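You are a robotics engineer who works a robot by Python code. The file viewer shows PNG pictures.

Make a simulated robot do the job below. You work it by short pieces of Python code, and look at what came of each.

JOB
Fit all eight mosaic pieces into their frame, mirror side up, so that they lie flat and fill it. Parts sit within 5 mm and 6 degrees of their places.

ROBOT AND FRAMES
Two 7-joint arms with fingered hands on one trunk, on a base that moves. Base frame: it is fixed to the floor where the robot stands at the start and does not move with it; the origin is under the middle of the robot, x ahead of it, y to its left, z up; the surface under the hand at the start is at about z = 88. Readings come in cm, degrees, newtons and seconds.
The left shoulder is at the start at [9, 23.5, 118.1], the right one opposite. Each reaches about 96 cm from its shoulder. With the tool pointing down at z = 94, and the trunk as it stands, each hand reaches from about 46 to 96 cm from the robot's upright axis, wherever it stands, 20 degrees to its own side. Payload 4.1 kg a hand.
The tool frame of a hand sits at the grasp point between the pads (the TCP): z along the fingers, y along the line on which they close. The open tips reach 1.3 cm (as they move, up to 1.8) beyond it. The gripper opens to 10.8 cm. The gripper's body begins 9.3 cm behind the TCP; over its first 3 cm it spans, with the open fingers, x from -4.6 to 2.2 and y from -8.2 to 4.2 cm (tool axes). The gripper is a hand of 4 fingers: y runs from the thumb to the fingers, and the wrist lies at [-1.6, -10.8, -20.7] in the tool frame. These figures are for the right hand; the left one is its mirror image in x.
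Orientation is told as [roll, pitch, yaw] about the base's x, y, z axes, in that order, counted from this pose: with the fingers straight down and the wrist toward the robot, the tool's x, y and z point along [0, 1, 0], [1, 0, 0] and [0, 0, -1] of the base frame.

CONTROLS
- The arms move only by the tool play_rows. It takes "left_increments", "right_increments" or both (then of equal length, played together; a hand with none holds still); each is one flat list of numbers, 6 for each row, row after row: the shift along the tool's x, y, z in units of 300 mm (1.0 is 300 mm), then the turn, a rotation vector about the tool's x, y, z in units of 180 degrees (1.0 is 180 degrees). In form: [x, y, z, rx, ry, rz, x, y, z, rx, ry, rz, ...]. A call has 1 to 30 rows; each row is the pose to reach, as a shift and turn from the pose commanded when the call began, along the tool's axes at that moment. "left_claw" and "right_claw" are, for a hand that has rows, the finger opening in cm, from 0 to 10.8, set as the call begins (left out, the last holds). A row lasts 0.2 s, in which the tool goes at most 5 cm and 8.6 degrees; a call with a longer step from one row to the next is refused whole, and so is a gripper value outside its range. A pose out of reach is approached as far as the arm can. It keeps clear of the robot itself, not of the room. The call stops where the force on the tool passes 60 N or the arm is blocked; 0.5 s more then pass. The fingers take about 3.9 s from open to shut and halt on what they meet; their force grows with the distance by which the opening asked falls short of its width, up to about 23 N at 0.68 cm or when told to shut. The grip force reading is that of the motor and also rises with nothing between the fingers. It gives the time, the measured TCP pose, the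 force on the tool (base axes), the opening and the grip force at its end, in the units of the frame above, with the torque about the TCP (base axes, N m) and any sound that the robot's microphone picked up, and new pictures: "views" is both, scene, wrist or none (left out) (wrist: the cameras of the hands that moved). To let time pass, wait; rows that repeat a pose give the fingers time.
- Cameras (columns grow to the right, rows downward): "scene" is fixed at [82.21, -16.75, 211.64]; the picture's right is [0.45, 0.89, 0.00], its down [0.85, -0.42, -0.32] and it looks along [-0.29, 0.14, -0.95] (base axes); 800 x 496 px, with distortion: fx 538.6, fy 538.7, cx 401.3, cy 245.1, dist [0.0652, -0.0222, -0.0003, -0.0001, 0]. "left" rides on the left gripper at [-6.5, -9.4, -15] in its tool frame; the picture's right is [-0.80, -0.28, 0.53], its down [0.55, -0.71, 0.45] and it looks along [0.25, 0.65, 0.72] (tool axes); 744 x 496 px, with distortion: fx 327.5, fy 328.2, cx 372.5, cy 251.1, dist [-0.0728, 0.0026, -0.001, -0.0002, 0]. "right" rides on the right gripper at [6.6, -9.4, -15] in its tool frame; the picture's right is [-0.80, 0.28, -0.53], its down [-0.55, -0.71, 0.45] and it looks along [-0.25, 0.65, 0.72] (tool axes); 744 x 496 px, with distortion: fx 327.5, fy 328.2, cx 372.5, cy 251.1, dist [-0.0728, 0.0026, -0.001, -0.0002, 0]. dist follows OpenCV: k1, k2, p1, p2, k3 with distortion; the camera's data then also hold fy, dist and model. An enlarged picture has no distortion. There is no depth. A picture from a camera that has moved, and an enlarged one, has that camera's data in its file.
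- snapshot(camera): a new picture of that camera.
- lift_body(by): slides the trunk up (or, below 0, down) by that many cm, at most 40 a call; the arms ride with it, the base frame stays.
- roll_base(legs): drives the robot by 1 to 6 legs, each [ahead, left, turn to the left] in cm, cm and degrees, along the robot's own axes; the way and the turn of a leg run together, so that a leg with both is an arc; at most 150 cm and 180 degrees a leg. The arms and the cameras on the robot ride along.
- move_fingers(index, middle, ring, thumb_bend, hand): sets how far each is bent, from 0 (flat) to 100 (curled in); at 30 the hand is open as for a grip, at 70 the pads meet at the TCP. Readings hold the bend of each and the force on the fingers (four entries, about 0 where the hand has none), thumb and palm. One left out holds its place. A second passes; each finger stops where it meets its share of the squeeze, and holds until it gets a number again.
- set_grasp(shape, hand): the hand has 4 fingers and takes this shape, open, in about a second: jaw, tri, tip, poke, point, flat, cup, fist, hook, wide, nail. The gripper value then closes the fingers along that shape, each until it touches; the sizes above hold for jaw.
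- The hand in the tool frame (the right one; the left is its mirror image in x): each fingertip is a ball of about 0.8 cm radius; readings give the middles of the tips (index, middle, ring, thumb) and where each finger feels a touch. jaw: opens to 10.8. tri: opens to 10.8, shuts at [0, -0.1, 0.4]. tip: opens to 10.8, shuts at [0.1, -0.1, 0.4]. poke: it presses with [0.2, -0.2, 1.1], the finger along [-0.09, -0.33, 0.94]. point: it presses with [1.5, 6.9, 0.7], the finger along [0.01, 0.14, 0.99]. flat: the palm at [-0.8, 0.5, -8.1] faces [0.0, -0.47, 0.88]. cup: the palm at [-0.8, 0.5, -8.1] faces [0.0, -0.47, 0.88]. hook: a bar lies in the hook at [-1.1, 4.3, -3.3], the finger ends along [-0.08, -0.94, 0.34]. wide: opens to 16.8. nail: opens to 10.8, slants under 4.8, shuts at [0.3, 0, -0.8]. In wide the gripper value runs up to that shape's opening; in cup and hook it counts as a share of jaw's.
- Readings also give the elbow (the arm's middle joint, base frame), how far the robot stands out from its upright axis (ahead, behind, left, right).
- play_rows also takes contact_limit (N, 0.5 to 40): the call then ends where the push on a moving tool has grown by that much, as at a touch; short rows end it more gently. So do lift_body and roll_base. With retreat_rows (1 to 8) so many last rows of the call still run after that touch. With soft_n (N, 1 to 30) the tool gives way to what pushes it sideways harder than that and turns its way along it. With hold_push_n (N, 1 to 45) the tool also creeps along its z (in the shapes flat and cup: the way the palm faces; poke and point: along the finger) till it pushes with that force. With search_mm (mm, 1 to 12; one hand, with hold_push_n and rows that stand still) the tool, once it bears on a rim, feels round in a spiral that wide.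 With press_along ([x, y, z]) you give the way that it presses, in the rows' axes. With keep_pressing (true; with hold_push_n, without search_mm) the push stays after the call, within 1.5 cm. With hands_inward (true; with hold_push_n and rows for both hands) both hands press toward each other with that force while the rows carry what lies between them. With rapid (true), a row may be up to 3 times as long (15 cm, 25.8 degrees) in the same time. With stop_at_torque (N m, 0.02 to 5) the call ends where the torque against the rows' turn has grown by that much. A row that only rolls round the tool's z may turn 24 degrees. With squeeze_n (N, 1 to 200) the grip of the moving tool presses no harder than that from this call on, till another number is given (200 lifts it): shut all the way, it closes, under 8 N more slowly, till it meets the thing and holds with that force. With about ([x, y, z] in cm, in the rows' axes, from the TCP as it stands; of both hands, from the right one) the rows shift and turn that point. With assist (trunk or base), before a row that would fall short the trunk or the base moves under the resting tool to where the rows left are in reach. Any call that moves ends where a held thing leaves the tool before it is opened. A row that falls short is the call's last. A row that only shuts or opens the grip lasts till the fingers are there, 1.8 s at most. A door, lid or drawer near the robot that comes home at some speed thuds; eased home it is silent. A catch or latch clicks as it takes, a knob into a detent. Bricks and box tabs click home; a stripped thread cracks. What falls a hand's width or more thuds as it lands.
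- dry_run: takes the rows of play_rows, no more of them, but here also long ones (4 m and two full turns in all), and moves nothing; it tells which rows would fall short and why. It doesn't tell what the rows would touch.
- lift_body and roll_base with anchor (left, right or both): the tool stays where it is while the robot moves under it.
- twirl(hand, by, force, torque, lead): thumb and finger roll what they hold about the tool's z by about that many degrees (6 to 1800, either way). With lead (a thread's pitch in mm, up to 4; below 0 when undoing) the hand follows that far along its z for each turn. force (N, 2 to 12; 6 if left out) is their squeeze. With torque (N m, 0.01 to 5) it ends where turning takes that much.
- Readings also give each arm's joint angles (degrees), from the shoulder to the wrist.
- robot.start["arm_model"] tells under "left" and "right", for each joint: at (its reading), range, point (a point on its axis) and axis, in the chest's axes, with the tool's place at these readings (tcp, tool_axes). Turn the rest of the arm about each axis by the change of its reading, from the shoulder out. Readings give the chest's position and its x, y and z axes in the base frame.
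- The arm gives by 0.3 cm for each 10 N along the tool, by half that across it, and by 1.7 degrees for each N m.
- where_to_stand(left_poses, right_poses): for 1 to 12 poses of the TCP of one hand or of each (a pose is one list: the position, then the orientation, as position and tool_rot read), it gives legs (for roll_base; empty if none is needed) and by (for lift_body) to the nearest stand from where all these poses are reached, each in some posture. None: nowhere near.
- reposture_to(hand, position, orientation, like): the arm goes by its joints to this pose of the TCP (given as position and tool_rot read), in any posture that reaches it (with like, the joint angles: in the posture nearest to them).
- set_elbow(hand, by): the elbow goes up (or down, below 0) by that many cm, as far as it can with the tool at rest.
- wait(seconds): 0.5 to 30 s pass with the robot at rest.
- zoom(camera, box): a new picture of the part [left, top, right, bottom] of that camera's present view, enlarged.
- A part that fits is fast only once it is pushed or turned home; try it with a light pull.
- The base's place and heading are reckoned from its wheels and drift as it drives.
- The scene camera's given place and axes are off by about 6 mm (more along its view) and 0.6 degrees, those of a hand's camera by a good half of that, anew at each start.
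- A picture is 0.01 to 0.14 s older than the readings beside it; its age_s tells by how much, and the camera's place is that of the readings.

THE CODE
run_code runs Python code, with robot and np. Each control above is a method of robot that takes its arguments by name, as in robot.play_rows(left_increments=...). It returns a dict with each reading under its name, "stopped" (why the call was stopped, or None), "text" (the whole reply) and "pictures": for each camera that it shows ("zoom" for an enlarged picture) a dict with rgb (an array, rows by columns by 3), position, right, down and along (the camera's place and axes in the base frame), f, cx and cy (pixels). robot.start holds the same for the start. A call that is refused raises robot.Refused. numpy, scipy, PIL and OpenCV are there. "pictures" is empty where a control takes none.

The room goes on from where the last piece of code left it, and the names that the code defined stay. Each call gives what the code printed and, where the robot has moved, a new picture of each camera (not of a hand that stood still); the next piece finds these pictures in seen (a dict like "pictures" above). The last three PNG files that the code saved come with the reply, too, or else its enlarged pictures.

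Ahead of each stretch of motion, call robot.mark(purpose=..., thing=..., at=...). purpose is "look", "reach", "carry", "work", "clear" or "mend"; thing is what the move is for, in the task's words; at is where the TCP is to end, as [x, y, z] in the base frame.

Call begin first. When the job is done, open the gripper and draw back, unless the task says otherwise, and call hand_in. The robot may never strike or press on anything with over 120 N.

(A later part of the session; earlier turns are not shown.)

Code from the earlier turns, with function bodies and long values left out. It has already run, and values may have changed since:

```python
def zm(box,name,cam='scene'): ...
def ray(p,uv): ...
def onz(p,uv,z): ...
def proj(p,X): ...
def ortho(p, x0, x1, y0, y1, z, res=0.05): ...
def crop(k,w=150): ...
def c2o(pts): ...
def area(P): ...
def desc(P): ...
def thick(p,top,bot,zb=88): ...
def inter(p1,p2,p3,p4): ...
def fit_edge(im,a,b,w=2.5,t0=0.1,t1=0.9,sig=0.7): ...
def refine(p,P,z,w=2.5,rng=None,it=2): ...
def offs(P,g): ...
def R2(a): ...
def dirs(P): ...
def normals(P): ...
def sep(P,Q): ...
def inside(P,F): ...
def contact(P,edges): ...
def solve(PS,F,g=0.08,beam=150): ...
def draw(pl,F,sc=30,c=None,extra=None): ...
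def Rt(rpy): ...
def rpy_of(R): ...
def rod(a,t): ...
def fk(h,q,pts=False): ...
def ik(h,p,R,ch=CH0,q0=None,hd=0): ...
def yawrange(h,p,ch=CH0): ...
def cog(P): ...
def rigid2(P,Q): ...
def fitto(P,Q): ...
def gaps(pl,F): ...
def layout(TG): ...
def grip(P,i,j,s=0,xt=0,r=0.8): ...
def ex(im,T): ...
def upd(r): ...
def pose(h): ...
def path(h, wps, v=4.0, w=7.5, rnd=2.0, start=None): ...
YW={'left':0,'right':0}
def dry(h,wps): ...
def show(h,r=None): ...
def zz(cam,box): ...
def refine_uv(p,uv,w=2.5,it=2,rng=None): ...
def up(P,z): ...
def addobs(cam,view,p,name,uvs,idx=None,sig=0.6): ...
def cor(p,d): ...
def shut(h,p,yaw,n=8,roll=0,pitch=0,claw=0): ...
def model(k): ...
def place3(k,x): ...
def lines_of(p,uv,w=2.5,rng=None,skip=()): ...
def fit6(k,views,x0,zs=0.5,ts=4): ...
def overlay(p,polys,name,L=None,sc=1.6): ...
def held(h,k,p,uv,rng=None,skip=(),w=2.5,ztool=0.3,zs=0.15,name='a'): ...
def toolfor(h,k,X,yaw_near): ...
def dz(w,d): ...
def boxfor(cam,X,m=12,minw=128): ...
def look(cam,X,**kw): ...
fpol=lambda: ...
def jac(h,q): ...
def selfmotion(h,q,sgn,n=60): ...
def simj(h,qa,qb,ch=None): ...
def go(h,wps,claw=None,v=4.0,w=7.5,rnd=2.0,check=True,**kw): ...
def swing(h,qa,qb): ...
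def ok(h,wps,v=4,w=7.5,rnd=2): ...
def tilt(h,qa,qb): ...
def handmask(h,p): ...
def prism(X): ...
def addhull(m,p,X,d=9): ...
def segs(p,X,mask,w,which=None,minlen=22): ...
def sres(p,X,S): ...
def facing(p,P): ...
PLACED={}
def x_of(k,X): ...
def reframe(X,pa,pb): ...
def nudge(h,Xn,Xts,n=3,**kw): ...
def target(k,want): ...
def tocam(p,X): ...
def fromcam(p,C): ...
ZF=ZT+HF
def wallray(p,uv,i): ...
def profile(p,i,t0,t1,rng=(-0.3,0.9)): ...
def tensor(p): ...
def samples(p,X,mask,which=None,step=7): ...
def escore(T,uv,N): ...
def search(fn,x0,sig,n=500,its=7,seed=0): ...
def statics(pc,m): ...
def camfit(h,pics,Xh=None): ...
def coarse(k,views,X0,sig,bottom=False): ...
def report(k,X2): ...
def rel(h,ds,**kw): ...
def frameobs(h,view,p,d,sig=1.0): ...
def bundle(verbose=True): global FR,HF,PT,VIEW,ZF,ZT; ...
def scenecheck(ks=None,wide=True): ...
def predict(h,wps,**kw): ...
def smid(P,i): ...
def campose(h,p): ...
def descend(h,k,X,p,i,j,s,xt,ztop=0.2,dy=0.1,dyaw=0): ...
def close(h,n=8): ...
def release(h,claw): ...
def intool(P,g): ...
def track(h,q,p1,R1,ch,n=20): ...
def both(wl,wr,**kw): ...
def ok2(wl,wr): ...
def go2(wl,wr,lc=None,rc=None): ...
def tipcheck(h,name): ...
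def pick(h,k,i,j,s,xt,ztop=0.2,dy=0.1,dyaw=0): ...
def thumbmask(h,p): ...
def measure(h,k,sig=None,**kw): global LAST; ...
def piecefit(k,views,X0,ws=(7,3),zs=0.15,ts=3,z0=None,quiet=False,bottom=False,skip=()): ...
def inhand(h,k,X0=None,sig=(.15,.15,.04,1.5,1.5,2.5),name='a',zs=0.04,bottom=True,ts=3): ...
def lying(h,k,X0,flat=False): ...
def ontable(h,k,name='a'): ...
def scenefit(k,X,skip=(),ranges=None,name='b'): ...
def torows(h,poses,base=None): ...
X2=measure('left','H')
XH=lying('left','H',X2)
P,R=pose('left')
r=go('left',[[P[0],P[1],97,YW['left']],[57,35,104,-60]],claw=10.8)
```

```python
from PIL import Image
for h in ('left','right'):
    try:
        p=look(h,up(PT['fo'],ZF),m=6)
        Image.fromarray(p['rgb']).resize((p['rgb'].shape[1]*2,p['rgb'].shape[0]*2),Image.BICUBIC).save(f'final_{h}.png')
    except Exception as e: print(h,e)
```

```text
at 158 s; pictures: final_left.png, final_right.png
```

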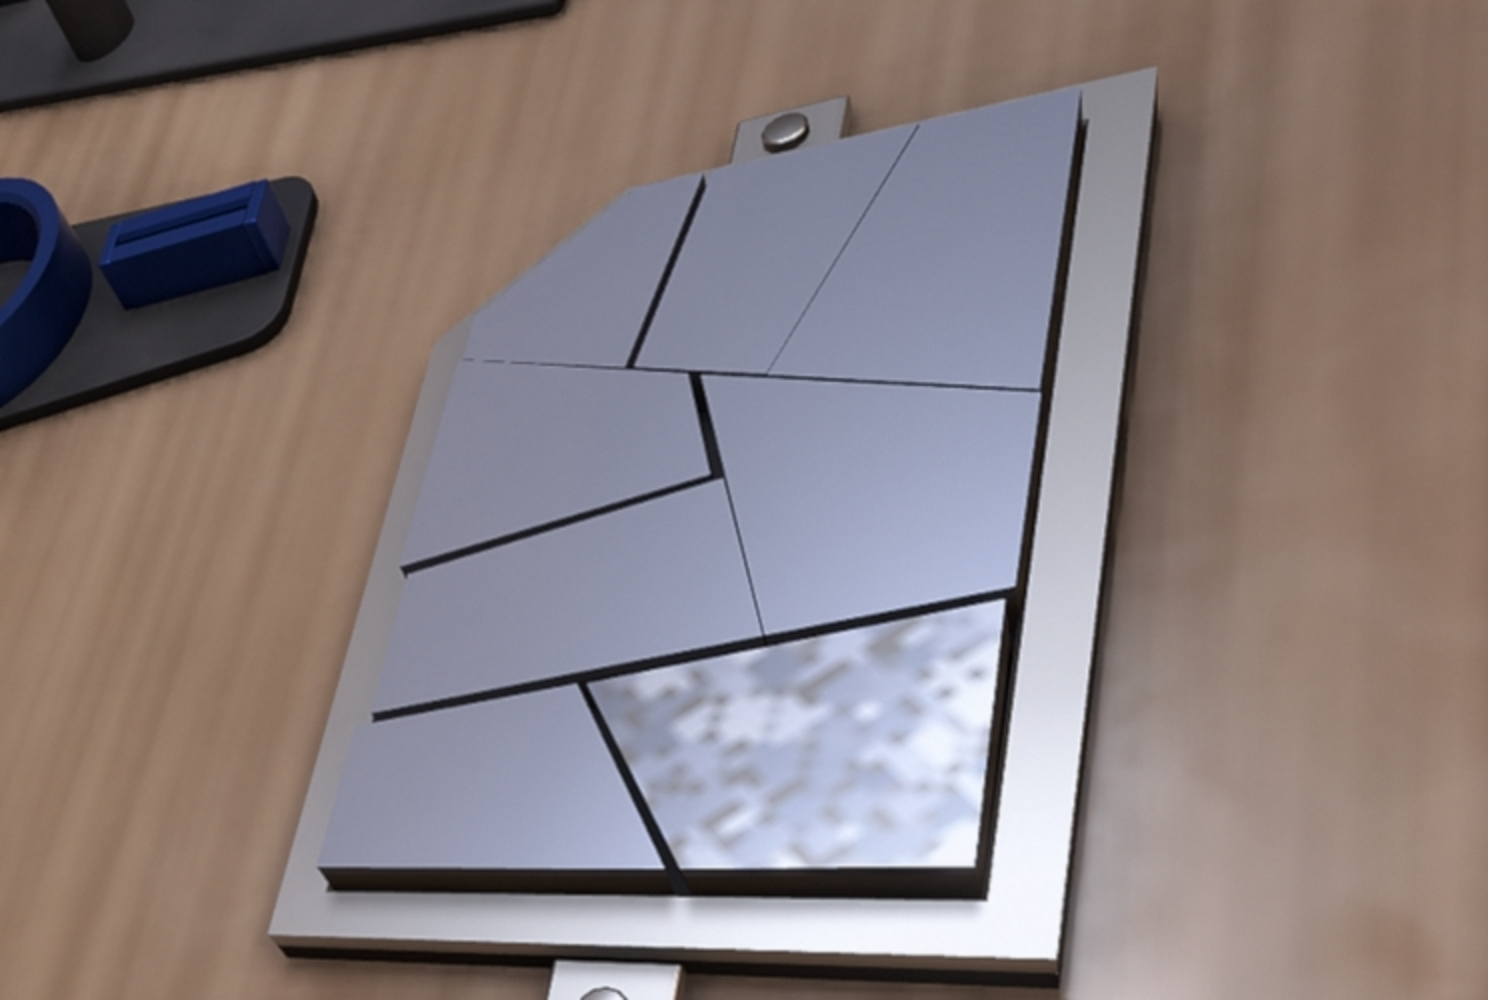

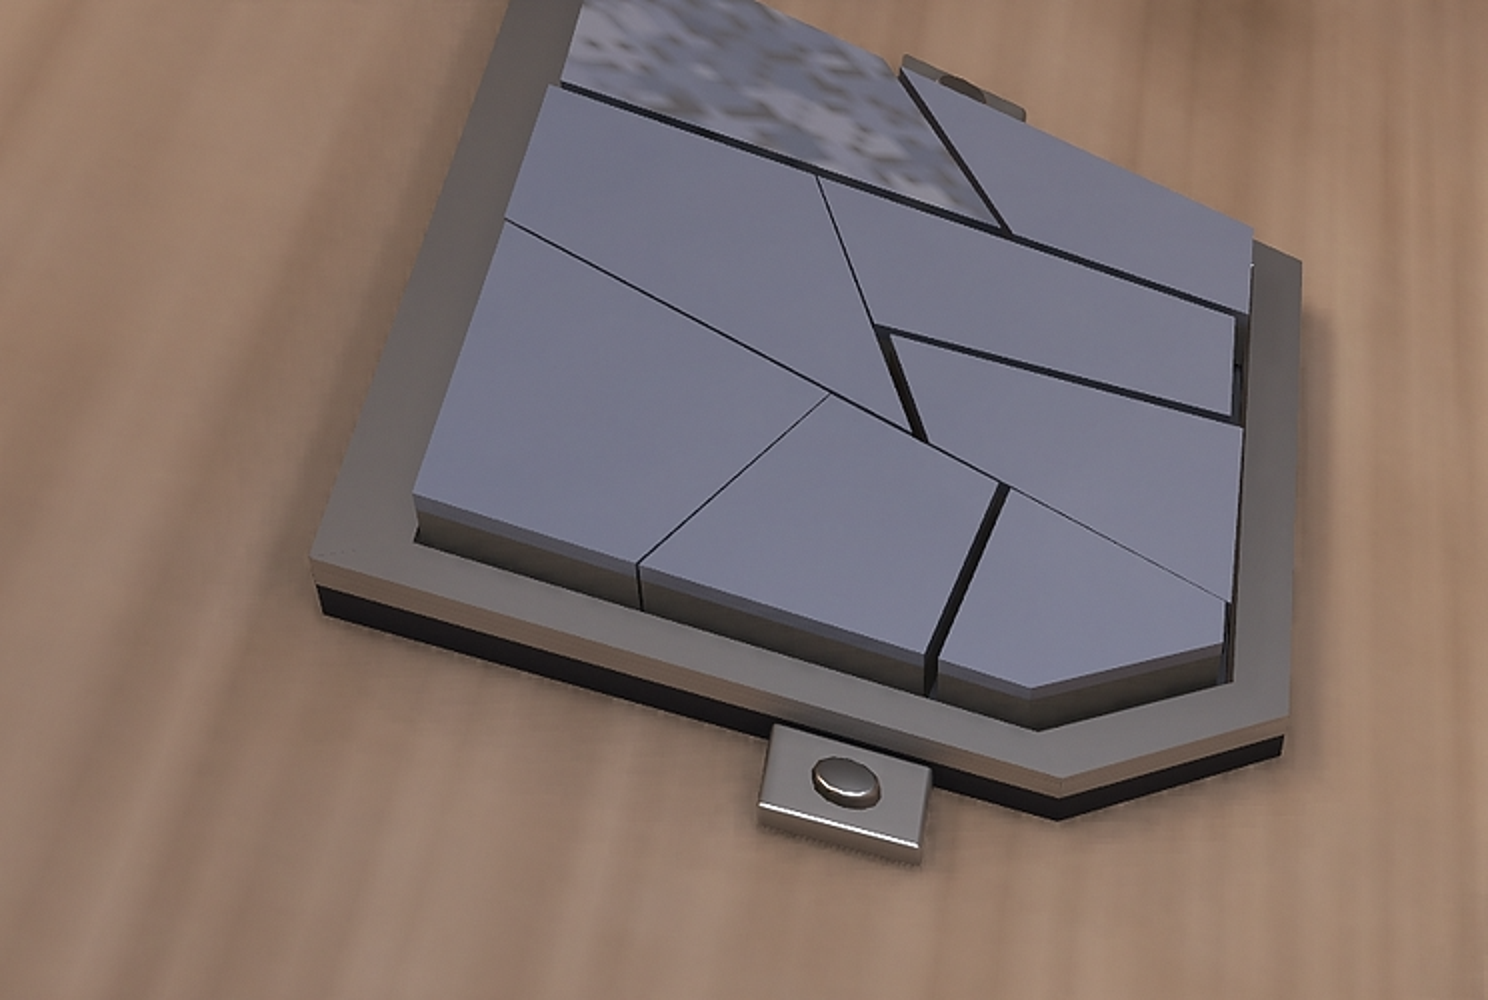

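Request:
hand_in()

```text
Handed in.
```

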